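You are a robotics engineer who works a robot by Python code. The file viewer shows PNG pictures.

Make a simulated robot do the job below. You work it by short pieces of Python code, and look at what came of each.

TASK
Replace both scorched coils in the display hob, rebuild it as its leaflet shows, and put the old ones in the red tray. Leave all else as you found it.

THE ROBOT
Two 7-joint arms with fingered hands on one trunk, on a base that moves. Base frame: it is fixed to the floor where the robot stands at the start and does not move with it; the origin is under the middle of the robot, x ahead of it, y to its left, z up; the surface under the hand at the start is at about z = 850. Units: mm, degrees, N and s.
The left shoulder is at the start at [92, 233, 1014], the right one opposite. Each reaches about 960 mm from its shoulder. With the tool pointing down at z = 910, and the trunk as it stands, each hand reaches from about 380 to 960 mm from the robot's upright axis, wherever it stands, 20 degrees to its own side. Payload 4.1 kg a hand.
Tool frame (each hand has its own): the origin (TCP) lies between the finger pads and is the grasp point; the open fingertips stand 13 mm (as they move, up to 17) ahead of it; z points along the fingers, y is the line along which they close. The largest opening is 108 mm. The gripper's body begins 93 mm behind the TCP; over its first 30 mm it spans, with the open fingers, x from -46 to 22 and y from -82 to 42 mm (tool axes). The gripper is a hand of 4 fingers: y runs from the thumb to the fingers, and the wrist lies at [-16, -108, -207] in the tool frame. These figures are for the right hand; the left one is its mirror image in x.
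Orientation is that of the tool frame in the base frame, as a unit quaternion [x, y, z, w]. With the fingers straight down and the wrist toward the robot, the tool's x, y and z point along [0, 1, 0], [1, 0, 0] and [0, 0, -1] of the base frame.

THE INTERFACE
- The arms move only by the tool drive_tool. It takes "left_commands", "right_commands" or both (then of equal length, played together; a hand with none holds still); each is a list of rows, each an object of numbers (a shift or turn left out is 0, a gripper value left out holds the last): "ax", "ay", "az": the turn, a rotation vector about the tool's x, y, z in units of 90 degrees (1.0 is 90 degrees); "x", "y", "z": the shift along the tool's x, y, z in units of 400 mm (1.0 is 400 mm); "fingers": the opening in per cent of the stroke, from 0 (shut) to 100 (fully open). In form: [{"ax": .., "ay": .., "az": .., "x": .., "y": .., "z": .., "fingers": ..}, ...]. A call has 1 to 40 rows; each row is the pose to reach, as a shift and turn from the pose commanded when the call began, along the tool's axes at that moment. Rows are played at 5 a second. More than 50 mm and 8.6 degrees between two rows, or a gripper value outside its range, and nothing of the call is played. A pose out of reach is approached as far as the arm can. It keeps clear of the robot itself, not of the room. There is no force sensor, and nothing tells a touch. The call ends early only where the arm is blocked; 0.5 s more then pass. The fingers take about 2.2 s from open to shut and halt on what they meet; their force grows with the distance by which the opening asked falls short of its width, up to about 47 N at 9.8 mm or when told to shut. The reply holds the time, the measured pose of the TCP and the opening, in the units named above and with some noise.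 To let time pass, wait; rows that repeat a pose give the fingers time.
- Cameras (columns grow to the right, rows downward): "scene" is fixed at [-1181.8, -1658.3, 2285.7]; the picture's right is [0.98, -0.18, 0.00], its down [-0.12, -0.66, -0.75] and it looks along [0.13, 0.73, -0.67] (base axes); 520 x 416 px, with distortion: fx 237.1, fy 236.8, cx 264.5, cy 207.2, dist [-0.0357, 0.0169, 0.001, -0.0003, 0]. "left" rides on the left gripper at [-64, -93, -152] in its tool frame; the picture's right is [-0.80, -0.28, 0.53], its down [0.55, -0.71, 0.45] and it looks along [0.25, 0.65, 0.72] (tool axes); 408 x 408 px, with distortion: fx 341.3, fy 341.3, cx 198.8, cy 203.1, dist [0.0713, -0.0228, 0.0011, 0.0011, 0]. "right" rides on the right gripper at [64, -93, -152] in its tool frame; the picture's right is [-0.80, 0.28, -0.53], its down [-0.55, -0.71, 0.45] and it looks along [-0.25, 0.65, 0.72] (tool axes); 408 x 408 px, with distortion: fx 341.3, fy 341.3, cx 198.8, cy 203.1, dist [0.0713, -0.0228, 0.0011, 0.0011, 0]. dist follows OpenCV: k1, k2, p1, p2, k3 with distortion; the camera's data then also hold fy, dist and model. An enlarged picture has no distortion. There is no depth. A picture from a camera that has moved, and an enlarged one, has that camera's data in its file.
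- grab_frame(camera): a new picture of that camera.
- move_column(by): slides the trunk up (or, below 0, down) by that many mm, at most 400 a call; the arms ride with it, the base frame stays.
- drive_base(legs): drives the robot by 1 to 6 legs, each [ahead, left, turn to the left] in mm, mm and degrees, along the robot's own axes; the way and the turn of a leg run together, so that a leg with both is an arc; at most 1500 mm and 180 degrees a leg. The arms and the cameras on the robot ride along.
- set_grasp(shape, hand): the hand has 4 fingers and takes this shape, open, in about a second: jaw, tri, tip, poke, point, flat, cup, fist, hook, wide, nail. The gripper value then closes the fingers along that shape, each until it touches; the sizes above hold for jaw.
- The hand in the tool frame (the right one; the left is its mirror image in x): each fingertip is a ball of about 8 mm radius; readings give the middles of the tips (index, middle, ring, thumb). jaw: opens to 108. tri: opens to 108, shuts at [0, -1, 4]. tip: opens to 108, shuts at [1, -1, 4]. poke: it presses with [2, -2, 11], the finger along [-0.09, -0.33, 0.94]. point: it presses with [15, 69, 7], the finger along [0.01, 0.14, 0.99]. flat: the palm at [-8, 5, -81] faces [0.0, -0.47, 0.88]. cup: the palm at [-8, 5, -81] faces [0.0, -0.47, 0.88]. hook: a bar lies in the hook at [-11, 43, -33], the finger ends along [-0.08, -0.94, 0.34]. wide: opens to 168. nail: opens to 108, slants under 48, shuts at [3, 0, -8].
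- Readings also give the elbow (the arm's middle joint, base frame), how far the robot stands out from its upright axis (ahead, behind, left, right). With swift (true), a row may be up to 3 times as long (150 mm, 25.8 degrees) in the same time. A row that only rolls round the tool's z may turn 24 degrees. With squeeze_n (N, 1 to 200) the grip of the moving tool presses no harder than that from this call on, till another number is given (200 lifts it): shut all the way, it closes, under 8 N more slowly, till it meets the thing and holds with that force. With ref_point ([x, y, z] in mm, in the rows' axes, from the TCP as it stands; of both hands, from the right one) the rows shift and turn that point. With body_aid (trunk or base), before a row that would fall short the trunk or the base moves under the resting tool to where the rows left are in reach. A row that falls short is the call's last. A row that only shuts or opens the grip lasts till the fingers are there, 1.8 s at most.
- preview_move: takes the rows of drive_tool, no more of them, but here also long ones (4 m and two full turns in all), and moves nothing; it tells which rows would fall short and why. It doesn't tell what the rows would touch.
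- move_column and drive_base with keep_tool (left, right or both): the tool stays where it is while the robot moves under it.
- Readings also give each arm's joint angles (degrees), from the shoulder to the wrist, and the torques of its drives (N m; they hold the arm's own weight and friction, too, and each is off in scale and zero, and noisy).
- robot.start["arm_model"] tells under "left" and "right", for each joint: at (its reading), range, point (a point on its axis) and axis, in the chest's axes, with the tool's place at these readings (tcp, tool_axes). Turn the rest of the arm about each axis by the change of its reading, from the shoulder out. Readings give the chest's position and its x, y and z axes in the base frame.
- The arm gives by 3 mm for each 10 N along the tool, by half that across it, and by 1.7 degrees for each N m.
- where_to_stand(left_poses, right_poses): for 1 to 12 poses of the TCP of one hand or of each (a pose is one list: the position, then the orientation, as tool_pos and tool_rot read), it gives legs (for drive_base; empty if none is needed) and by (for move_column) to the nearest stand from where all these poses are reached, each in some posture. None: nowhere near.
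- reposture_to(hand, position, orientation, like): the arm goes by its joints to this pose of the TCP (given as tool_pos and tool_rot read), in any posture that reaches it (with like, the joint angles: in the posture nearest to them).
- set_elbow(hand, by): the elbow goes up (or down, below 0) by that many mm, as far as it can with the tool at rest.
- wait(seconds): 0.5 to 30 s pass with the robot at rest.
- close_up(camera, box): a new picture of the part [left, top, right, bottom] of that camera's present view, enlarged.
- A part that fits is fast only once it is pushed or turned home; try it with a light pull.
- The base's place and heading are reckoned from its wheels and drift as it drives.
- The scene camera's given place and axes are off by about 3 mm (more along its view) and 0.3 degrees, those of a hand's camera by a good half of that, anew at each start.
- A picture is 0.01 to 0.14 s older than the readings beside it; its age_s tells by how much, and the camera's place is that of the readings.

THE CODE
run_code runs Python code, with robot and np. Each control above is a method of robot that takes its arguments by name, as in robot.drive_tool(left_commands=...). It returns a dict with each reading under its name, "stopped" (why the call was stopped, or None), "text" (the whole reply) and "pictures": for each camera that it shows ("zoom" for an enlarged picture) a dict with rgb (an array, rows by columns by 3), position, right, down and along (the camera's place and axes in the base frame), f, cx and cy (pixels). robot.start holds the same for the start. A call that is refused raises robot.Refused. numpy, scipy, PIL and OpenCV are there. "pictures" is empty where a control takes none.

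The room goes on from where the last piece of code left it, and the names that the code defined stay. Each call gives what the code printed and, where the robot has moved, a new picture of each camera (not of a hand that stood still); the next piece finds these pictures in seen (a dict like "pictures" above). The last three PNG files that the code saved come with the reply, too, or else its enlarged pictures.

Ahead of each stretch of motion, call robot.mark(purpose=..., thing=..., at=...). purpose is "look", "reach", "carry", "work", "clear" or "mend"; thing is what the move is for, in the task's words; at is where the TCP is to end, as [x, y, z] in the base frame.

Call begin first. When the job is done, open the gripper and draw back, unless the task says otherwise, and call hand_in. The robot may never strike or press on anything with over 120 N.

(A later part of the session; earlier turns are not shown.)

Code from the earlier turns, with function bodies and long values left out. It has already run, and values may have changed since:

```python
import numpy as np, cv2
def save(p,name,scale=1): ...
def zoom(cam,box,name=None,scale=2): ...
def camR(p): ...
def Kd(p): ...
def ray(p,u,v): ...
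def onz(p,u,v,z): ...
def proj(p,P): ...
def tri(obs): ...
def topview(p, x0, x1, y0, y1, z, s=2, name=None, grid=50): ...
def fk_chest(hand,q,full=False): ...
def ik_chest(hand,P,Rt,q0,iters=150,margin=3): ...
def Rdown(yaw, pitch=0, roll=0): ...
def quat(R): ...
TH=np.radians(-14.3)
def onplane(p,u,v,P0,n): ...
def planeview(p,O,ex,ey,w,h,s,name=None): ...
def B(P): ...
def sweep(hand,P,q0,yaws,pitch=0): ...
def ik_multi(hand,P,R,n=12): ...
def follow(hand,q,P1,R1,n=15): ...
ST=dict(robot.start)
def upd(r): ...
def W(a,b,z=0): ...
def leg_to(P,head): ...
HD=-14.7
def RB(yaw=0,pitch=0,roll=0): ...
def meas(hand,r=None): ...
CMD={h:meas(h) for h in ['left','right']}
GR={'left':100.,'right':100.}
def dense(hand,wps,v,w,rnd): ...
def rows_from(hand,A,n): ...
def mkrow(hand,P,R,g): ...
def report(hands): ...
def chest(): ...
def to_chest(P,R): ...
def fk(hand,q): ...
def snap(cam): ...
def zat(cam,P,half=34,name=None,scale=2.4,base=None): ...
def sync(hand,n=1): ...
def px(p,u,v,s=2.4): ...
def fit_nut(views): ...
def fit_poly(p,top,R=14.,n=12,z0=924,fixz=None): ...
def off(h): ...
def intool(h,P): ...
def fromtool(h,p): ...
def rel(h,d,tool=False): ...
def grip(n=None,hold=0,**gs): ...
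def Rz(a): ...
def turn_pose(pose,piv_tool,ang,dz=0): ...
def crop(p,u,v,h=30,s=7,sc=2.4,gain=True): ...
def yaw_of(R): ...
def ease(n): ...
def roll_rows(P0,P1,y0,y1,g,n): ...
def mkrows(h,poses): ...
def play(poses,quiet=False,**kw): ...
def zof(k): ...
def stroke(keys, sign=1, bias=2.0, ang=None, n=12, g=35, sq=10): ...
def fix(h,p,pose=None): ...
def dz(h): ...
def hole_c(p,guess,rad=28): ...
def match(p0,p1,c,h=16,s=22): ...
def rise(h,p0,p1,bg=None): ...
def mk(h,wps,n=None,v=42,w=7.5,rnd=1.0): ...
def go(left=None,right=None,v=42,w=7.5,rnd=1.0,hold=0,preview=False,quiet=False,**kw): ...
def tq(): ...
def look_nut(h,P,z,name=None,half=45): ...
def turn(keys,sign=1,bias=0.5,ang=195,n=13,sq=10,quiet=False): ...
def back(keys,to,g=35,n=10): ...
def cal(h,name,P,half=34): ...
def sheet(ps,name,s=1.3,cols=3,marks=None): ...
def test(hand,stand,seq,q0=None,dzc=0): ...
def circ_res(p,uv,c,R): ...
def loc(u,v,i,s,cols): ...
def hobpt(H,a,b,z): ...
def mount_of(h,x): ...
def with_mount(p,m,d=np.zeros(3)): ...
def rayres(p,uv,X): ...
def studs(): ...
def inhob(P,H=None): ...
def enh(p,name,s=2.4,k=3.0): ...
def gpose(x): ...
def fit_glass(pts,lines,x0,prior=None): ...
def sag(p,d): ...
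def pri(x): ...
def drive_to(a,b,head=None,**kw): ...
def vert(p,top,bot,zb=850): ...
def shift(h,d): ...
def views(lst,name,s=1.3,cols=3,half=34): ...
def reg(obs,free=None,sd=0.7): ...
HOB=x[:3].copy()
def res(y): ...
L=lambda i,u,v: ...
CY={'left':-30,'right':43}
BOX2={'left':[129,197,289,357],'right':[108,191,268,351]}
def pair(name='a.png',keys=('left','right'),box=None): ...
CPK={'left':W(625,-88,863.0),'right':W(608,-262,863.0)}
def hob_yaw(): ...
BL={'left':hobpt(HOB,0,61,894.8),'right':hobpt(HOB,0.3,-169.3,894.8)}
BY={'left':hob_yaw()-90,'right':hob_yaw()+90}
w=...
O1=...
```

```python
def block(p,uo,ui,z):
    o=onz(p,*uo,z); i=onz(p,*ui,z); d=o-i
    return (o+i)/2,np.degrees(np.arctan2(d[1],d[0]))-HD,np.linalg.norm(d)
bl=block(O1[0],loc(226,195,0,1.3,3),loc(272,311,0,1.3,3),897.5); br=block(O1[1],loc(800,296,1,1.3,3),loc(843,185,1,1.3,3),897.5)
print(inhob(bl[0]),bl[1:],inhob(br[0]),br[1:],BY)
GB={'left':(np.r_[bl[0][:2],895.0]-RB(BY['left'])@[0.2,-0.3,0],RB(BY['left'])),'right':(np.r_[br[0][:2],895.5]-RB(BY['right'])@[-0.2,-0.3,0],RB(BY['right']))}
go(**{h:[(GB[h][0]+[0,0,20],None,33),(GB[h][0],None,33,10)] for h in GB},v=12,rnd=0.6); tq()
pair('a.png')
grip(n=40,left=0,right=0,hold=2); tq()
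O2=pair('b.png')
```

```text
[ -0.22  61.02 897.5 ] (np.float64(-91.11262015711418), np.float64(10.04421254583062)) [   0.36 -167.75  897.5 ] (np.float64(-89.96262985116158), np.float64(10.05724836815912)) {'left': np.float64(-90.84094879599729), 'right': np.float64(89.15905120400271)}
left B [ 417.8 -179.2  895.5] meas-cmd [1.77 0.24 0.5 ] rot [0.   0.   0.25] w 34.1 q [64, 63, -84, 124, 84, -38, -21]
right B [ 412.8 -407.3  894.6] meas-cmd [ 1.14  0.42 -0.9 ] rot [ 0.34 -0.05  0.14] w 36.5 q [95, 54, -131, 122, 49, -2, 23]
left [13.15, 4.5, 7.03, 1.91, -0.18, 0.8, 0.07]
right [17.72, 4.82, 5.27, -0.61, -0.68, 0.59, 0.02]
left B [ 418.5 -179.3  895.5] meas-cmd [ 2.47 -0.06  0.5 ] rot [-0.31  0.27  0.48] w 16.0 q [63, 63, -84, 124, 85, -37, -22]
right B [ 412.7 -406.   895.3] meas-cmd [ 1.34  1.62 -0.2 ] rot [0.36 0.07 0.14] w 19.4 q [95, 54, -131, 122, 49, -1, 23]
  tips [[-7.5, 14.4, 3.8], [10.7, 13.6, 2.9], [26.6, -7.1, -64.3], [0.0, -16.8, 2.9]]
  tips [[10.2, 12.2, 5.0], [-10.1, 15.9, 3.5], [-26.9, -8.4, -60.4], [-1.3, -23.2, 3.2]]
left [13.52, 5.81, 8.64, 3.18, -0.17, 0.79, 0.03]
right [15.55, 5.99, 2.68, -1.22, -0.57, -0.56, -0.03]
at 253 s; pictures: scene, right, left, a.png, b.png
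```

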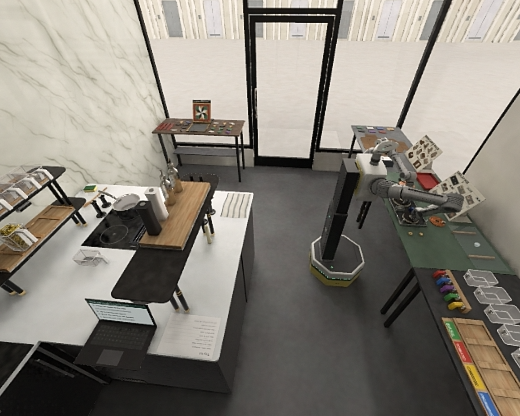

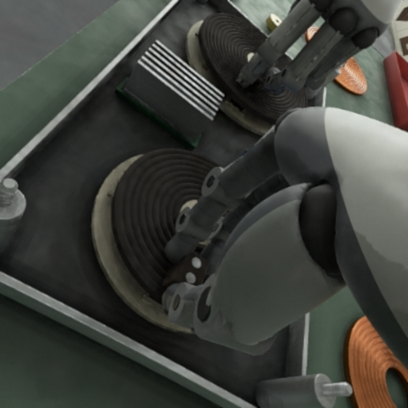

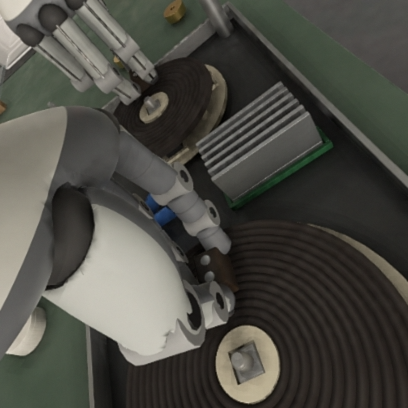

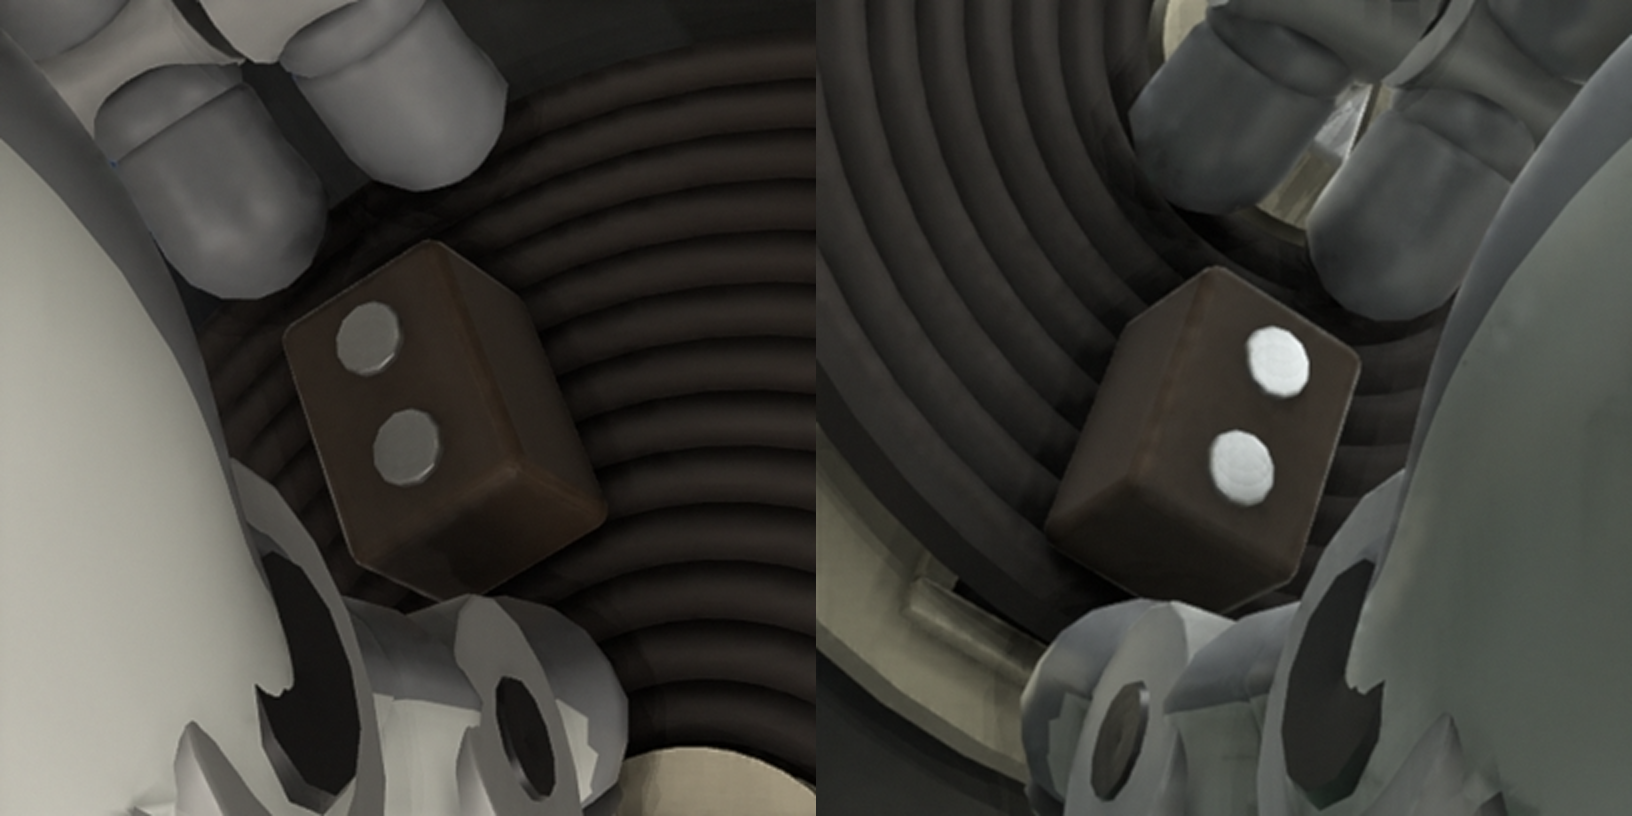

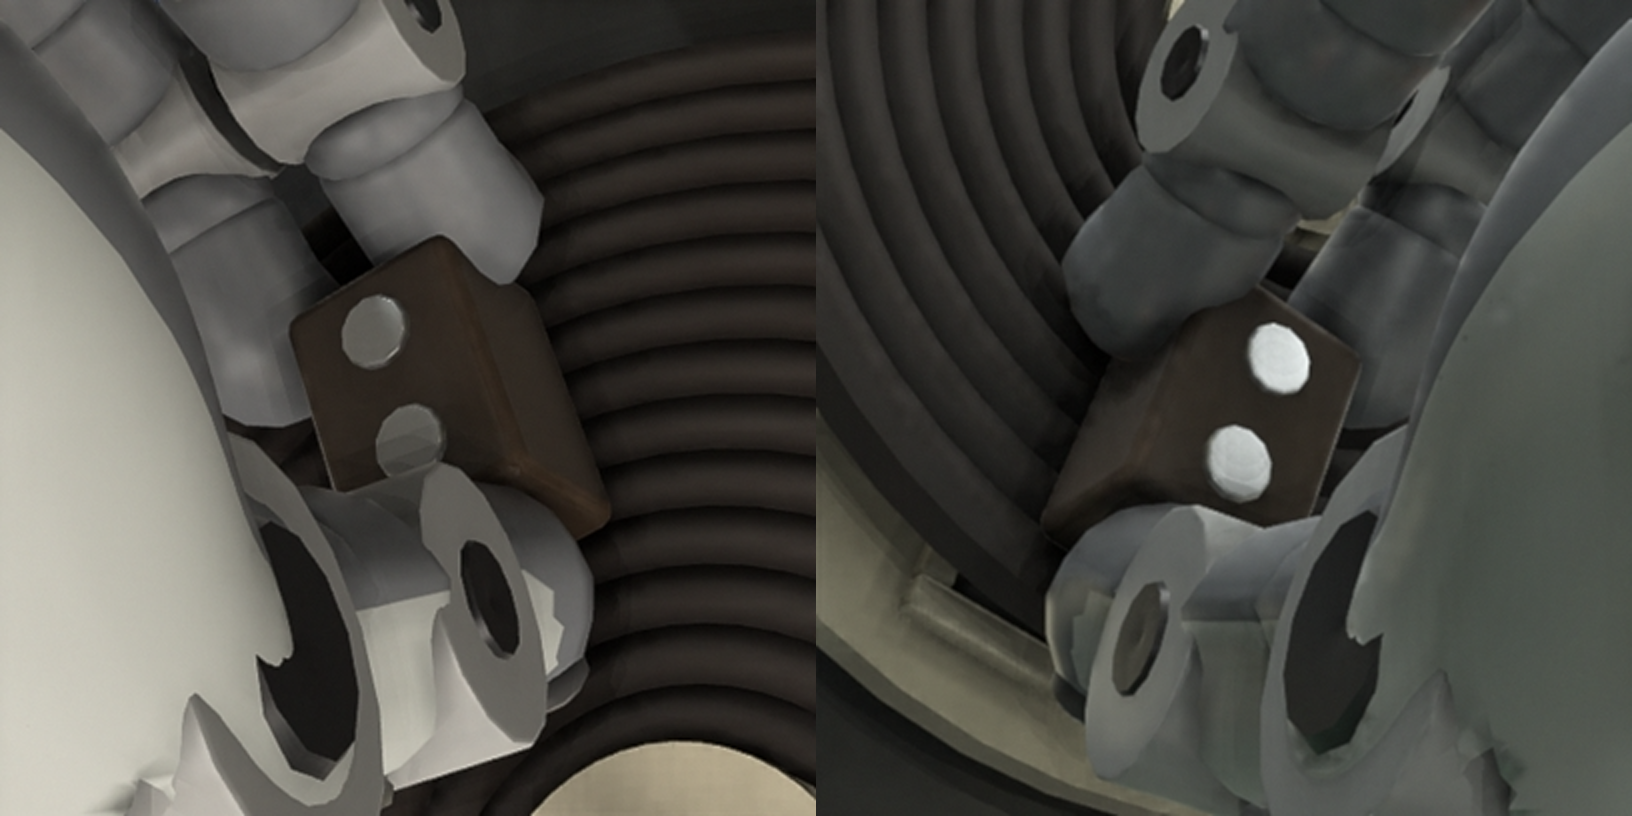

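```python
robot.mark(purpose='carry',thing='scorched coils',at=rel('left',[0,0,40]).tolist())
go(**{h:[(rel(h,[0,0,6]),None)] for h in GB},v=2,rnd=0); tq()
for h in GB: print(ST[h+'_fingertips'])
O3=pair('a.png')
views([('left','coilR',hobpt(HOB,0,-135,885)),('right','coilL',hobpt(HOB,0,95,885))],'b.png',s=2,cols=2,half=75);
```

```text
left B [ 416.4 -177.9  897. ] meas-cmd [ 0.77  1.84 -4.  ] rot [0.14 0.21 0.59] w 6.1 q [63, 63, -83, 125, 84, -38, -21]
right B [ 410.5 -408.   899.2] meas-cmd [-1.26  0.32 -2.3 ] rot [0.03 0.23 0.48] w 11.1 q [96, 54, -132, 123, 49, -1, 23]
left [17.2, 4.17, 11.23, 3.84, -0.63, 3.05, -0.04]
right [21.49, 5.7, 7.37, -2.13, -0.73, 0.64, 0.05]
[[-11.2, 17.5, 5.2], [10.1, -2.2, 0.6], [27.2, -4.0, -70.9], [-0.4, -12.4, 1.3]]
[[9.1, 9.0, 3.8], [-10.0, 14.1, 4.5], [-28.4, -4.4, -70.5], [-0.7, -17.1, 2.0]]
at 254 s; pictures: scene, right, left, a.png, b.png
```

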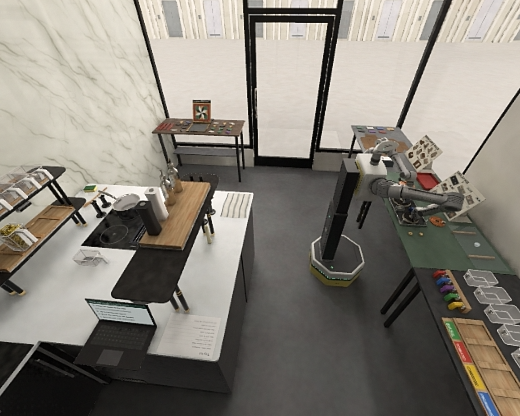

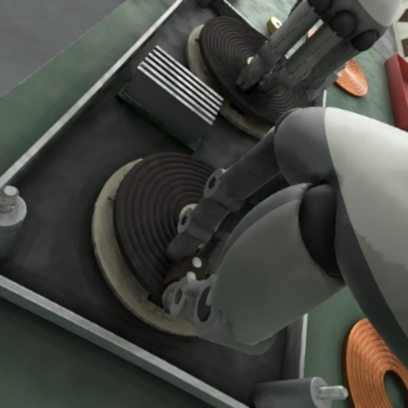

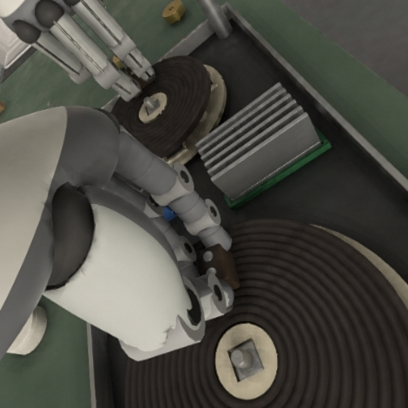

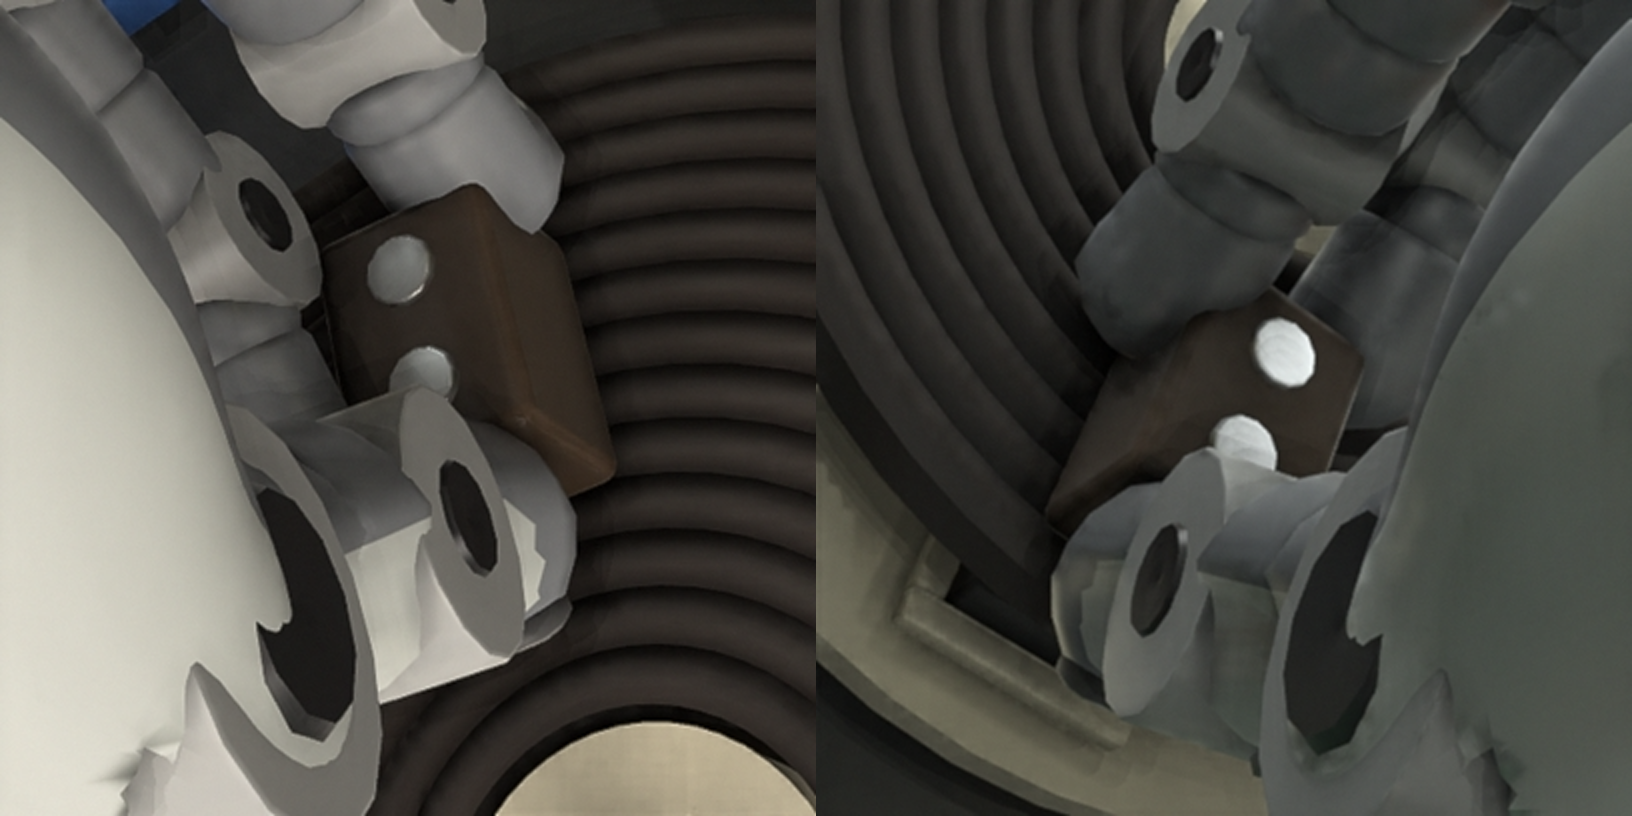

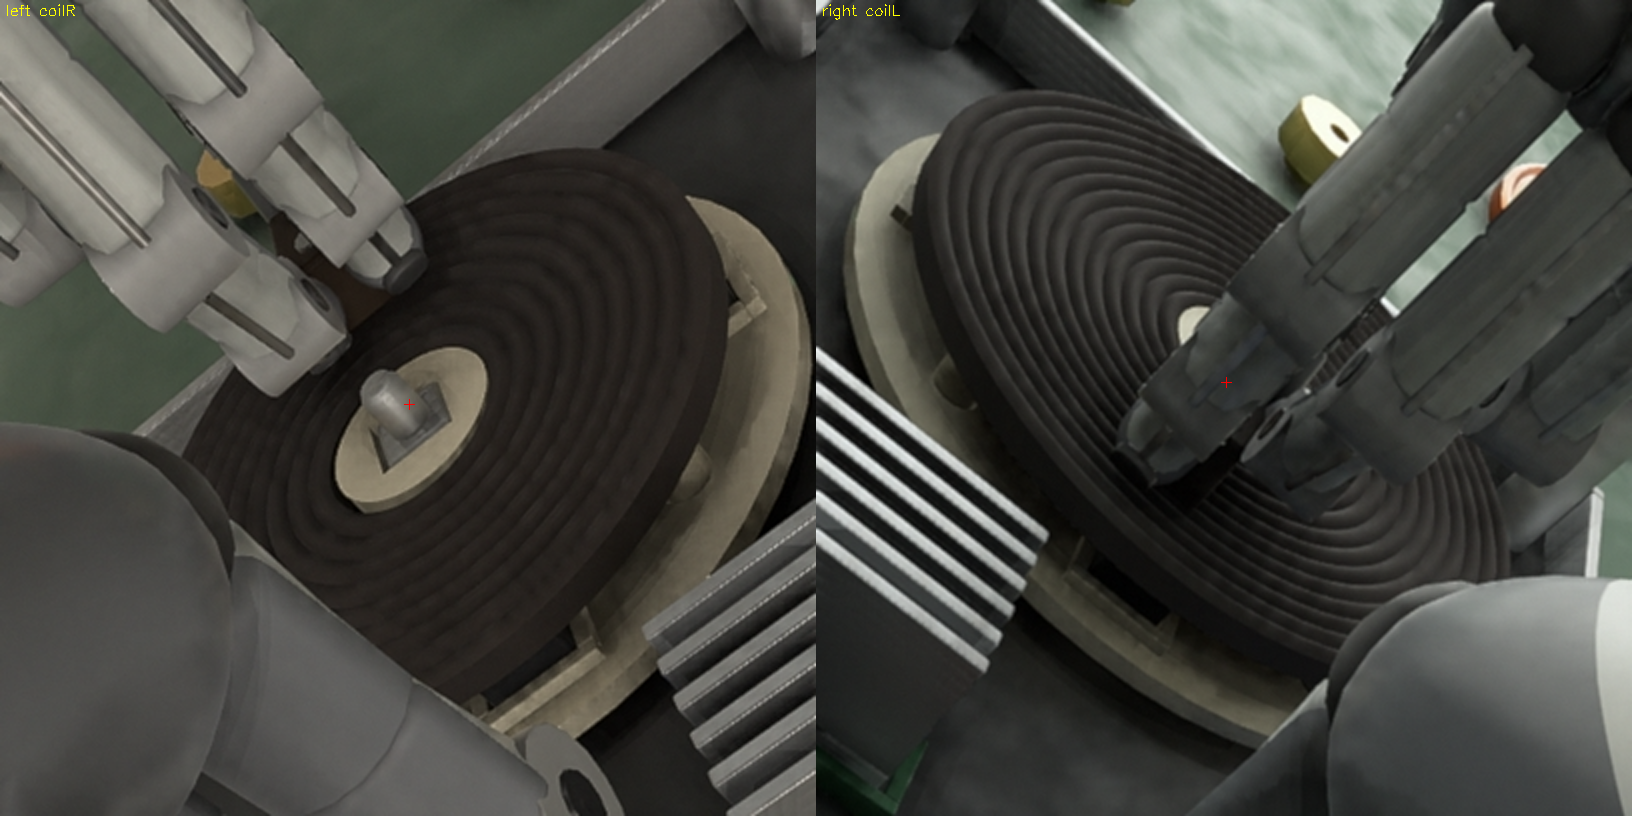

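```python
robot.mark(purpose='mend',thing='scorched coils',at=GB['left'][0].tolist())
go(**{h:[(GB[h][0]+[0,0,1.5],None)] for h in GB},v=3,rnd=0)
play({h:[(*CMD[h],33)]*2 for h in GB})
go(**{h:[(GB[h][0]+[0,0,26],None)] for h in GB},v=12,rnd=0.5)
for h in GB:
    upd(robot.set_grasp(shape='tip',hand=h)); GR[h]=100.; print(ST[h+'_fingertips'])
grip(left=32,right=32)
O4=views([('left','blkL',BL['left']),('right','blkR',BL['right'])],'a.png',s=2,cols=2,half=55)
```

```text
left B [ 416.5 -177.9  895.5] meas-cmd [ 0.77  1.74 -1.  ] rot [0.02 0.11 0.59] w 5.6 q [63, 63, -83, 124, 84, -38, -21]
right B [ 411.5 -407.5  895.7] meas-cmd [-0.16  0.52 -1.3 ] rot [ 0.23 -0.03  0.37] w 11.2 q [95, 54, -132, 122, 49, -1, 23]
left B [ 417.5 -179.9  897.2] meas-cmd [ 1.27 -0.36  0.7 ] rot [ 0.33 -0.16  0.14] w 37.0 q [63, 63, -84, 125, 84, -38, -21]
right B [ 414.3 -408.   896.4] meas-cmd [ 2.44 -0.68 -0.6 ] rot [ 0.23 -0.03  0.03] w 35.8 q [96, 54, -132, 122, 49, -2, 23]
left B [ 416.2 -180.1  920. ] meas-cmd [-0.03 -0.26 -1.  ] rot [ 0.21 -0.14  0.14] w 35.9 q [66, 64, -83, 126, 86, -39, -20]
right B [ 413.6 -407.9  919.1] meas-cmd [ 1.74 -0.38 -2.4 ] rot [ 0.23 -0.03  0.03] w 35.8 q [100, 54, -134, 124, 50, 0, 24]
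[[-0.9, 60.7, 4.1], [10.0, -3.3, -46.1], [26.3, -8.3, -59.8], [6.3, -59.5, 1.9]]
[[0.7, 58.0, 4.5], [-9.0, -3.9, -47.3], [-26.9, -8.0, -60.5], [-6.6, -59.7, 1.9]]
left B [ 416.1 -180.1  920. ] meas-cmd [-0.13 -0.26 -1.  ] rot [ 0.21 -0.14  0.14] w 35.7 q [66, 64, -83, 126, 86, -39, -20]
right B [ 413.6 -407.9  919.2] meas-cmd [ 1.74 -0.38 -2.3 ] rot [ 0.23 -0.03  0.03] w 32.9 q [100, 54, -134, 124, 50, 0, 24]
  tips [[0.0, 25.0, 4.0], [8.9, -4.6, -51.3], [26.3, -8.3, -59.8], [1.7, -26.4, 2.7]]
  tips [[0.6, 24.1, 3.1], [-9.2, -4.3, -50.9], [-26.9, -8.0, -60.5], [-2.0, -24.8, 2.6]]
at 262 s; pictures: scene, right, left, a.png
```

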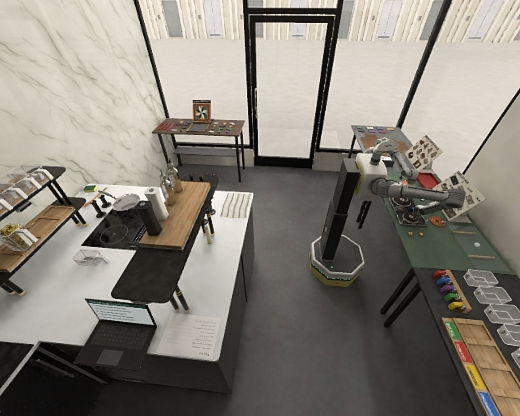

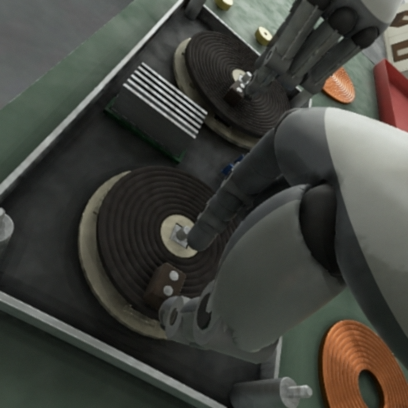

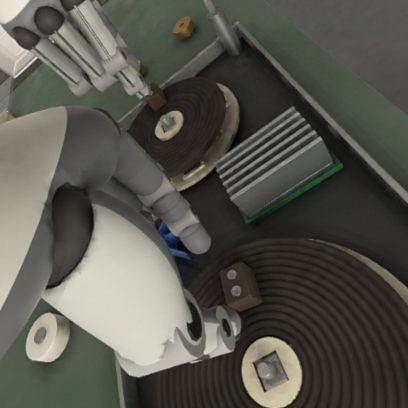

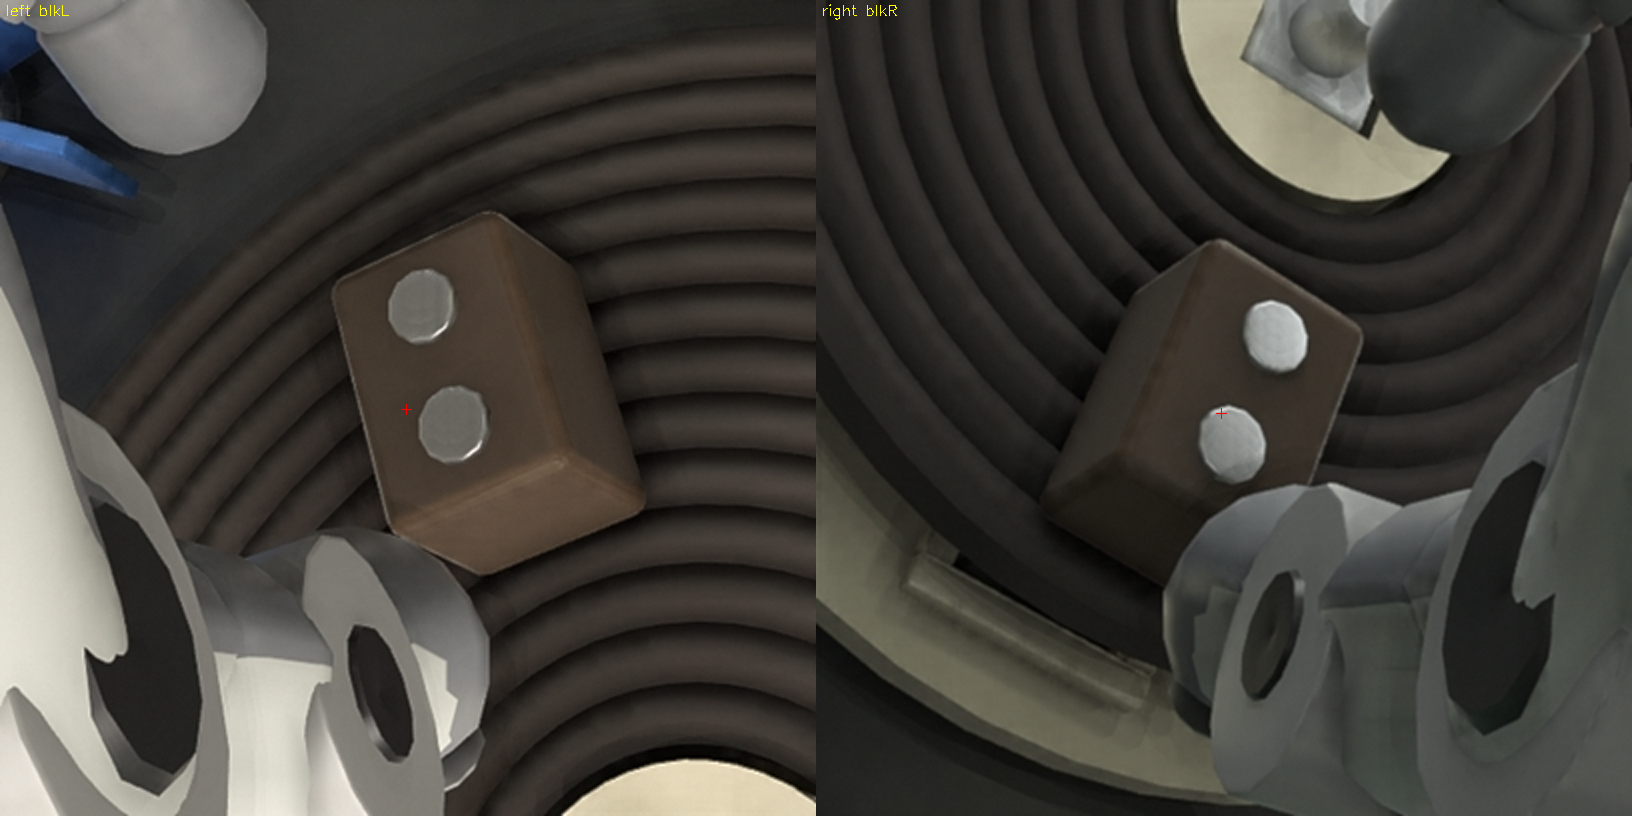

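```python
shift('right',[0,0,-1.4]); shift('left',[0,0,-0.4])
O4=[fix(p['hand'],p) for p in O4]
bl=block(O4[0],loc(421,306,0,2,2),loc(453,424,0,2,2),897.5); br=block(O4[1],loc(1232,444,1,2,2),loc(1275,336,1,2,2),897.5)
print(inhob(bl[0]),bl[1:],inhob(br[0]),br[1:],BY)
GB={'left':(np.r_[bl[0][:2],896.0]-RB(bl[1])@[0.4,-0.6,0],RB(bl[1])),'right':(np.r_[br[0][:2],896.2]-RB(br[1]+180)@[-0.3,-0.6,0],RB(br[1]+180))}
robot.mark(purpose='reach',thing='scorched coils',at=GB['left'][0].tolist())
go(**{h:[(GB[h][0]+[0,0,17],GB[h][1],30),(GB[h][0],None,30,8)] for h in GB},v=10,rnd=0.6); tq()
pair('a.png')
grip(n=40,left=0,right=0,hold=3); tq()
O5=pair('b.png')
```

```text
[ -4.8   60.69 897.5 ] (np.float64(-97.91942335219169), np.float64(9.99211946904199)) [   0.7  -168.13  897.5 ] (np.float64(-90.99559277621123), np.float64(10.067999784130862)) {'left': np.float64(-90.84094879599729), 'right': np.float64(89.15905120400271)}
left B [ 411.9 -182.   896.5] meas-cmd [ 0.2  -1.81  0.5 ] rot [ 0.22 -0.04  0.25] w 33.8 q [65, 62, -83, 123, 92, -40, -32]
right B [ 412.9 -408.3  897.4] meas-cmd [ 0.83 -0.44  1.2 ] rot [ 0.11 -0.02  0.18] w 31.2 q [95, 54, -131, 122, 49, -2, 23]
left [14.4, 5.23, 8.45, 3.08, -0.53, 0.99, 0.0]
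right [18.59, 5.32, 6.46, -0.34, -0.73, 0.66, 0.11]
left B [ 412.9 -180.4  895.7] meas-cmd [ 1.5  -0.51 -0.3 ] rot [ 0.22 -0.04  0.25] w 16.4 q [65, 62, -83, 123, 92, -40, -32]
right B [ 413.1 -409.9  895.8] meas-cmd [ 0.63 -2.04 -0.4 ] rot [ 0.11 -0.02  0.18] w 16.8 q [95, 54, -132, 122, 49, -2, 23]
  tips [[-0.5, 16.1, 3.9], [9.4, -3.7, -62.2], [27.1, -6.4, -70.6], [0.4, -14.5, 1.7]]
  tips [[1.2, 16.4, 3.1], [-9.4, -3.2, -62.8], [-27.3, -6.2, -70.7], [0.1, -14.4, 1.6]]
left [15.75, 3.27, 10.26, 4.76, 0.07, 2.24, 0.15]
right [20.15, 2.91, 7.94, -0.02, -0.98, 1.8, 0.14]
at 266 s; pictures: scene, right, left, a.png, b.png
```

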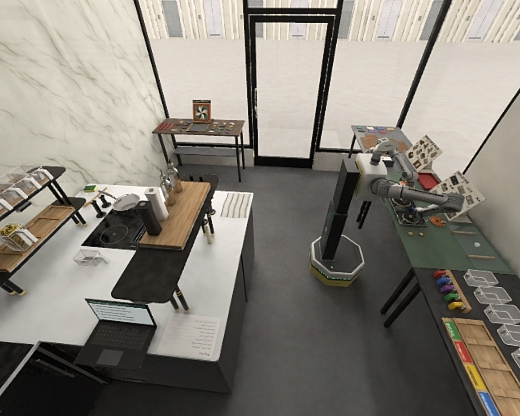

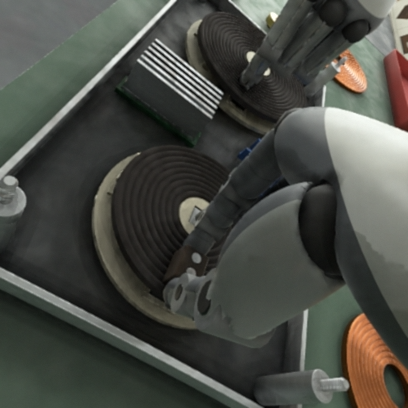

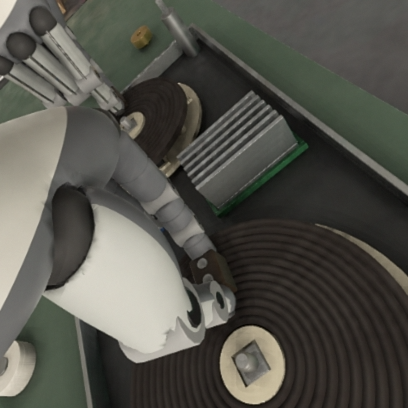

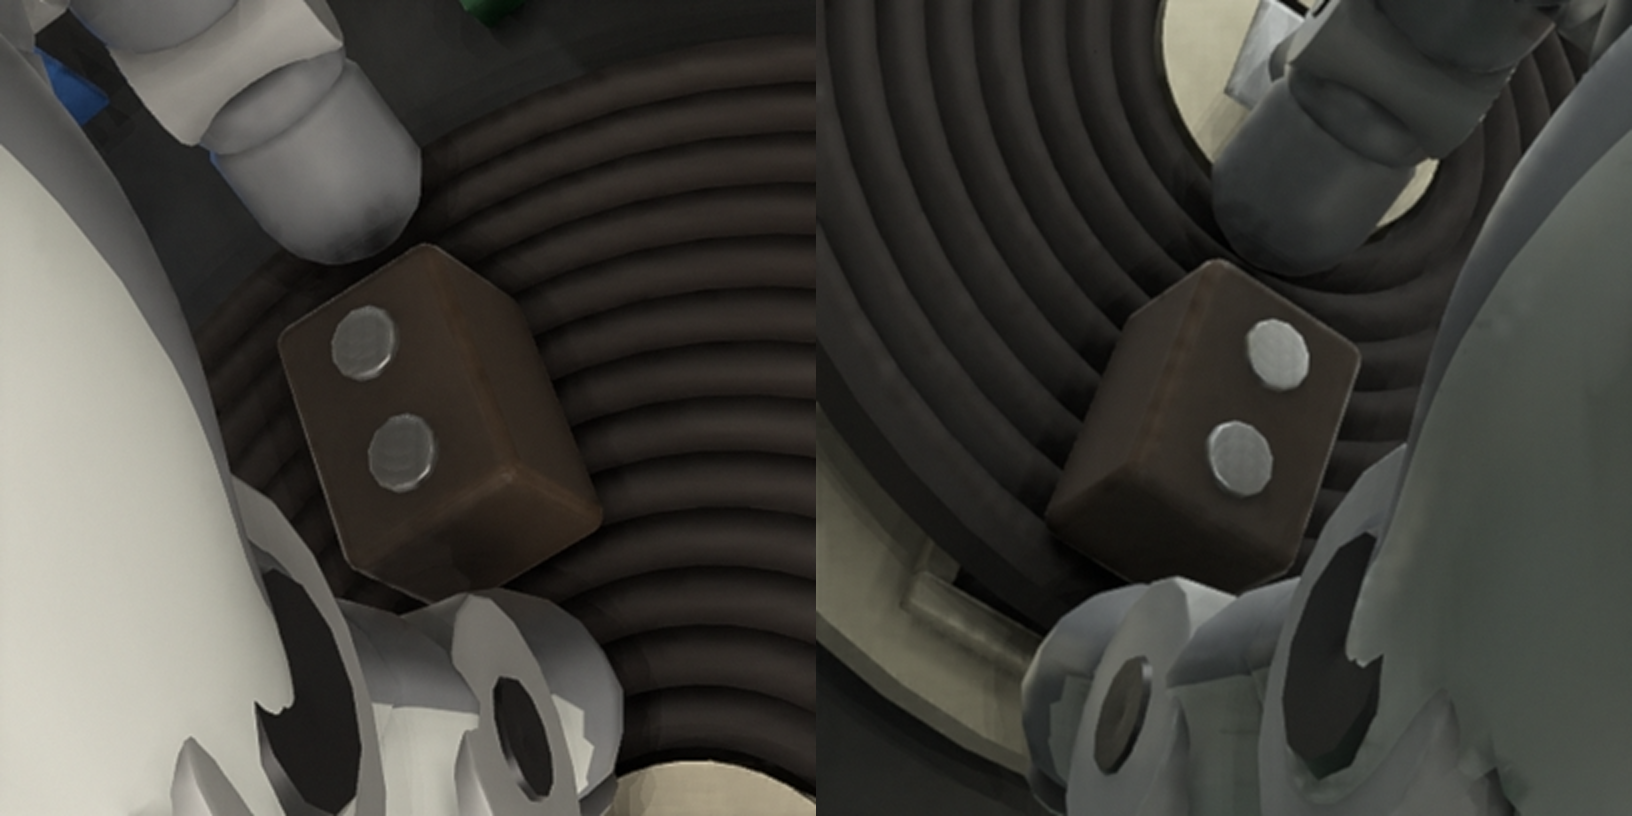

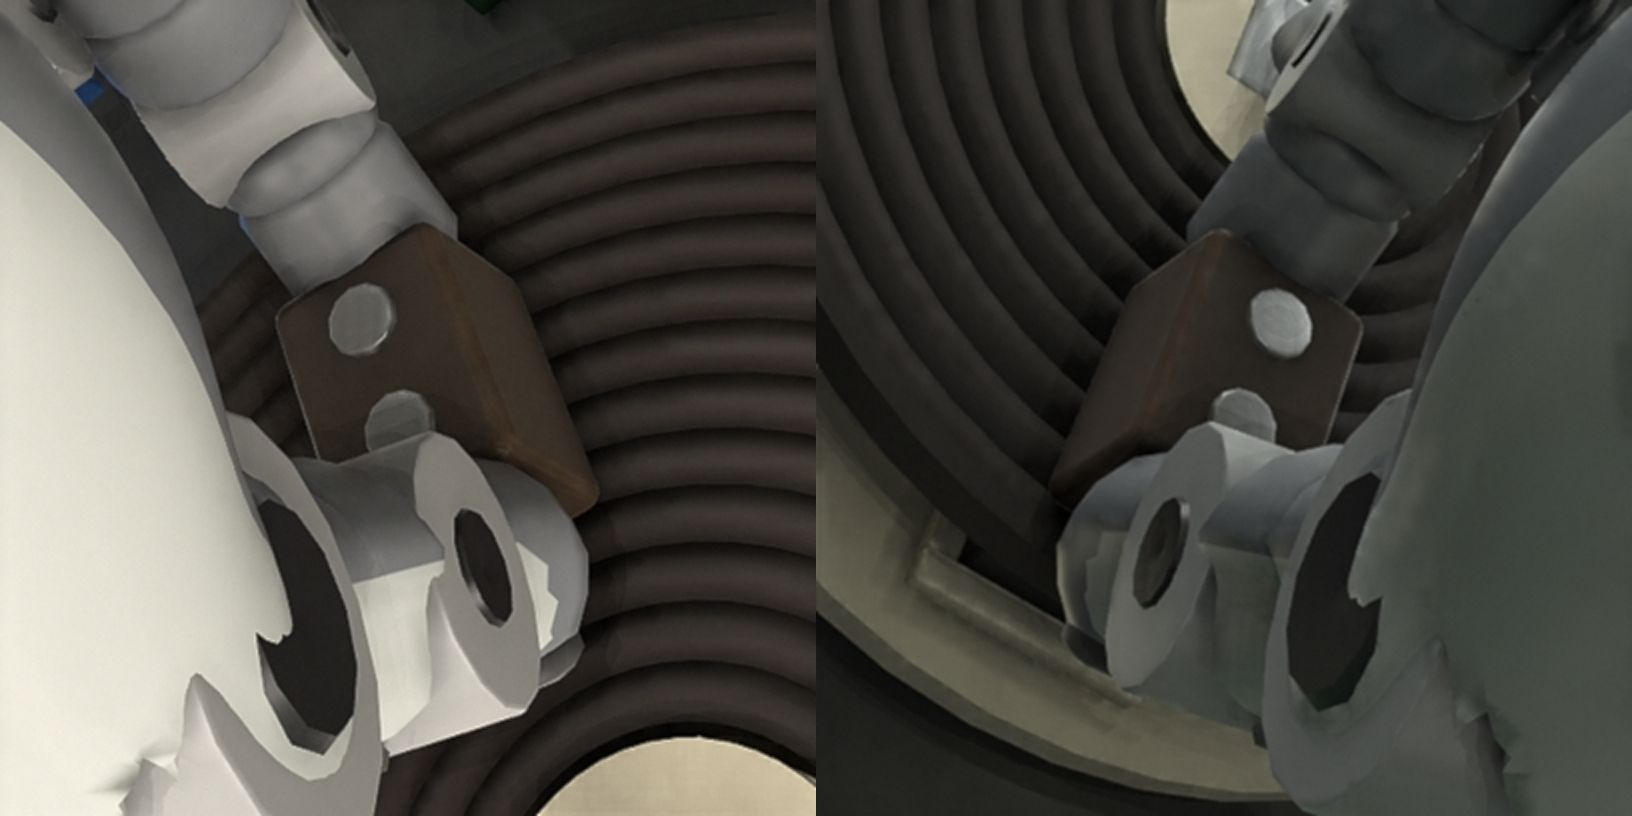

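```python
robot.mark(purpose='carry',thing='scorched coils',at=rel('left',[0,0,40]).tolist())
go(**{h:[(rel(h,[0,-1.3,0],True),None),(rel(h,[0,-1.3,-7],True),None)] for h in GB},v=2,rnd=0); tq()
for h in GB: print(ST[h+'_fingertips'])
O6=pair('a.png')
views([('left','coilR',hobpt(HOB,0,-135,885)),('right','coilL',hobpt(HOB,0,95,885))],'b.png',s=2,cols=2,half=75);
```

```text
left B [ 412.4 -177.8  901.6] meas-cmd [ 1.2   0.89 -1.4 ] rot [-0.09  0.13  0.25] w 16.7 q [65, 62, -83, 123, 93, -40, -33]
right B [ 413.6 -411.4  899.8] meas-cmd [ 1.09 -2.39 -3.4 ] rot [-0.08  0.24  0.29] w 17.9 q [97, 54, -132, 123, 49, -1, 23]
left [16.55, 4.11, 10.35, 4.69, -0.13, 2.31, 0.21]
right [21.1, 3.98, 8.22, -0.23, -0.89, 1.78, 0.2]
[[-0.5, 16.1, 3.9], [9.1, -3.5, -62.8], [26.9, -4.4, -70.8], [0.4, -14.5, 1.7]]
[[0.2, 18.3, 3.9], [-9.2, -2.3, -63.3], [-26.7, -4.5, -70.5], [0.7, -13.4, 2.4]]
at 267 s; pictures: scene, right, left, a.png, b.png
```

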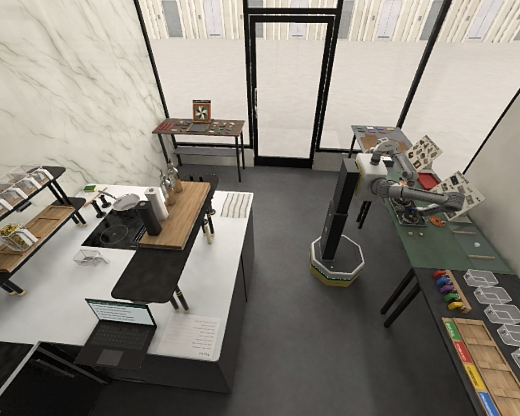

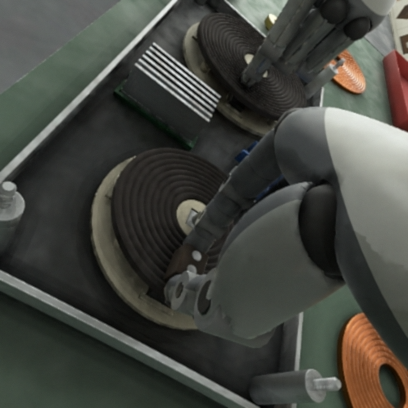

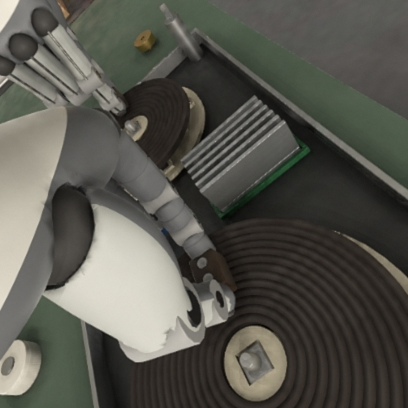

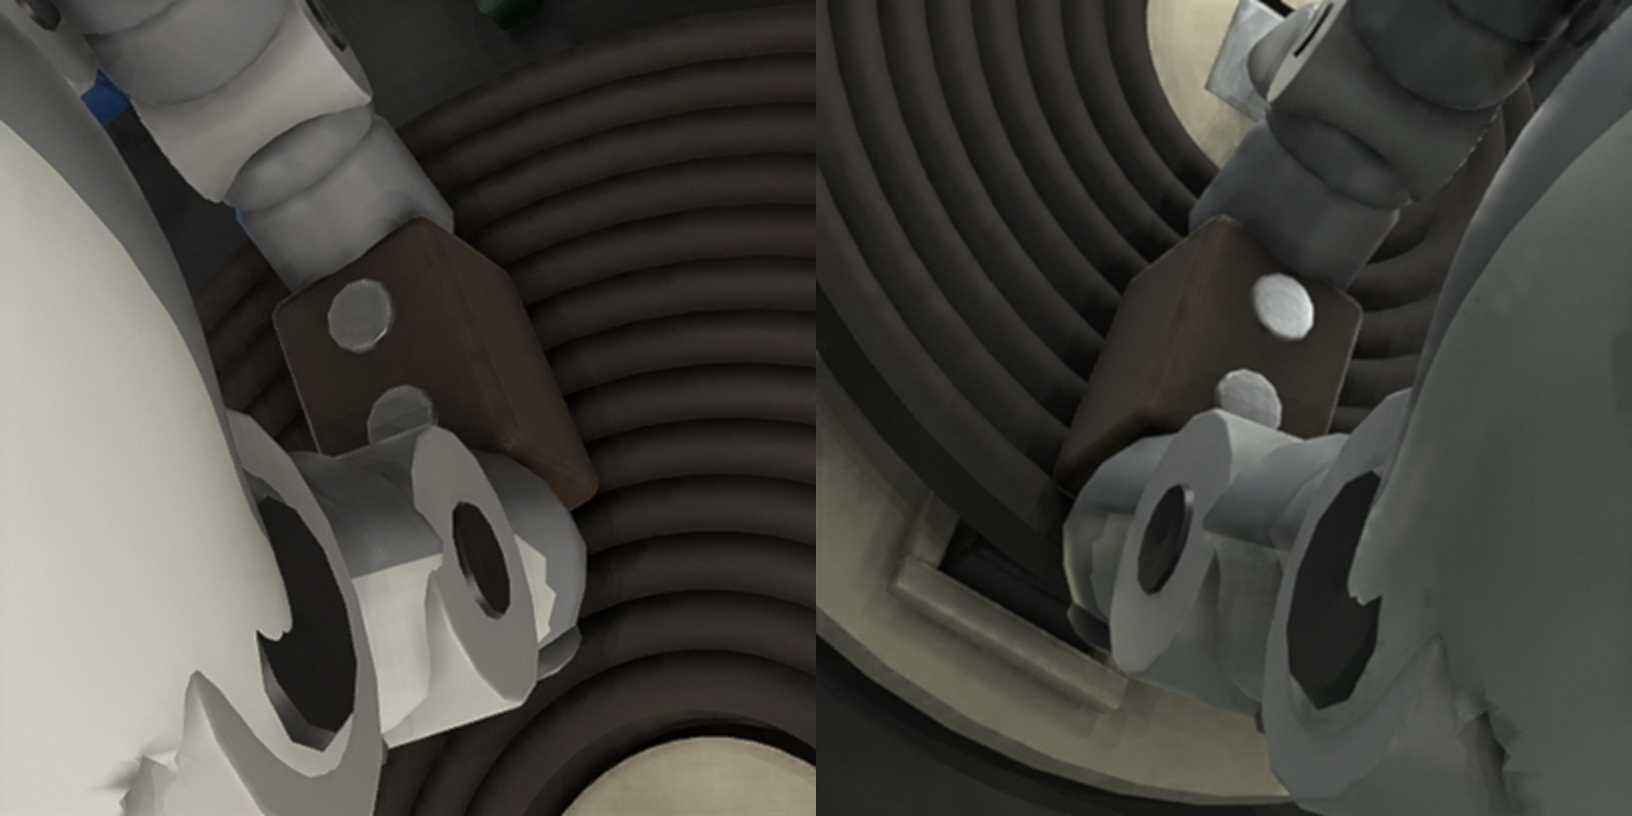

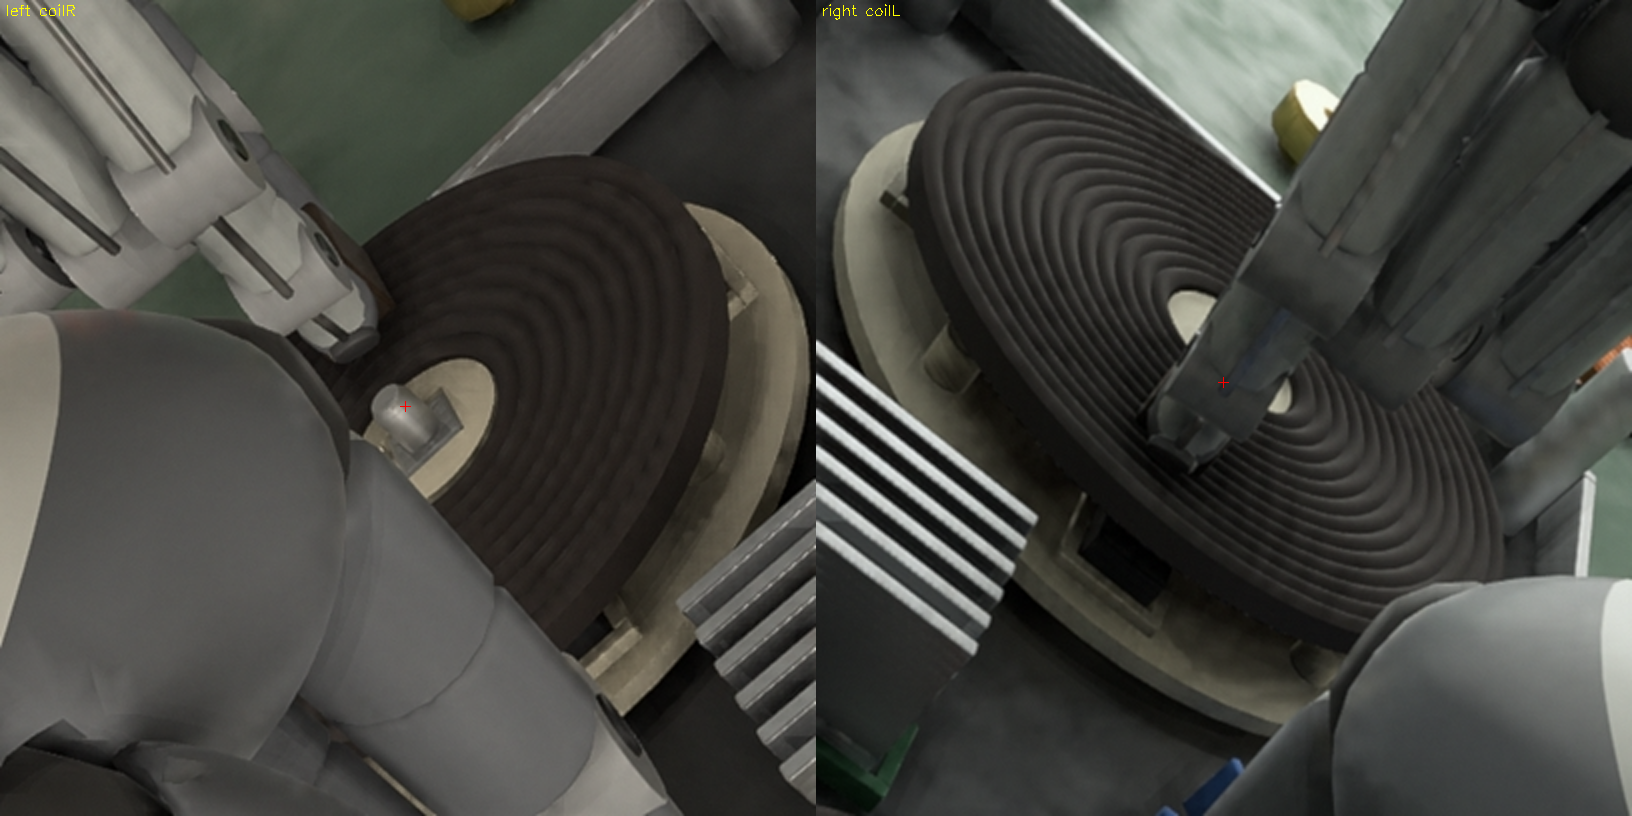

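```python
go(left=[(rel('left',[0,-0.7,-3],True),None),(rel('left',[0,-0.7,-13],True),None)],right=[(rel('right',[0,-1.5,-2],True),None),(rel('right',[0,-1.8,-14],True),None)],v=2.5,rnd=0); tq()
for h in GB: print(ST[h+'_fingertips'])
O7=pair('a.png')
views([('left','coilR',hobpt(HOB,0,-135,890)),('right','coilL',hobpt(HOB,0,95,890))],'b.png',s=2,cols=2,half=75);
```

```text
left B [ 412.  -179.4  916.3] meas-cmd [ 0.13 -1.15  0.3 ] rot [-0.09  0.13  0.25] w 17.4 q [66, 63, -82, 124, 94, -41, -32]
right B [ 413.5 -411.6  917. ] meas-cmd [ 1.37 -0.86 -0.2 ] rot [0.02 0.11 0.29] w 20.2 q [100, 54, -134, 124, 50, 0, 24]
left [16.74, 5.76, 10.43, 1.74, -0.39, 1.39, -0.01]
right [21.02, 5.01, 6.39, -1.37, -0.68, 1.2, 0.1]
[[-0.2, 17.9, 3.8], [9.1, -3.5, -62.8], [26.9, -4.4, -70.8], [0.0, -14.1, 2.7]]
[[0.0, 22.8, 3.9], [-9.2, -2.3, -63.3], [-26.7, -4.5, -70.5], [1.7, -7.8, 1.3]]
at 269 s; pictures: scene, right, left, a.png, b.png
```

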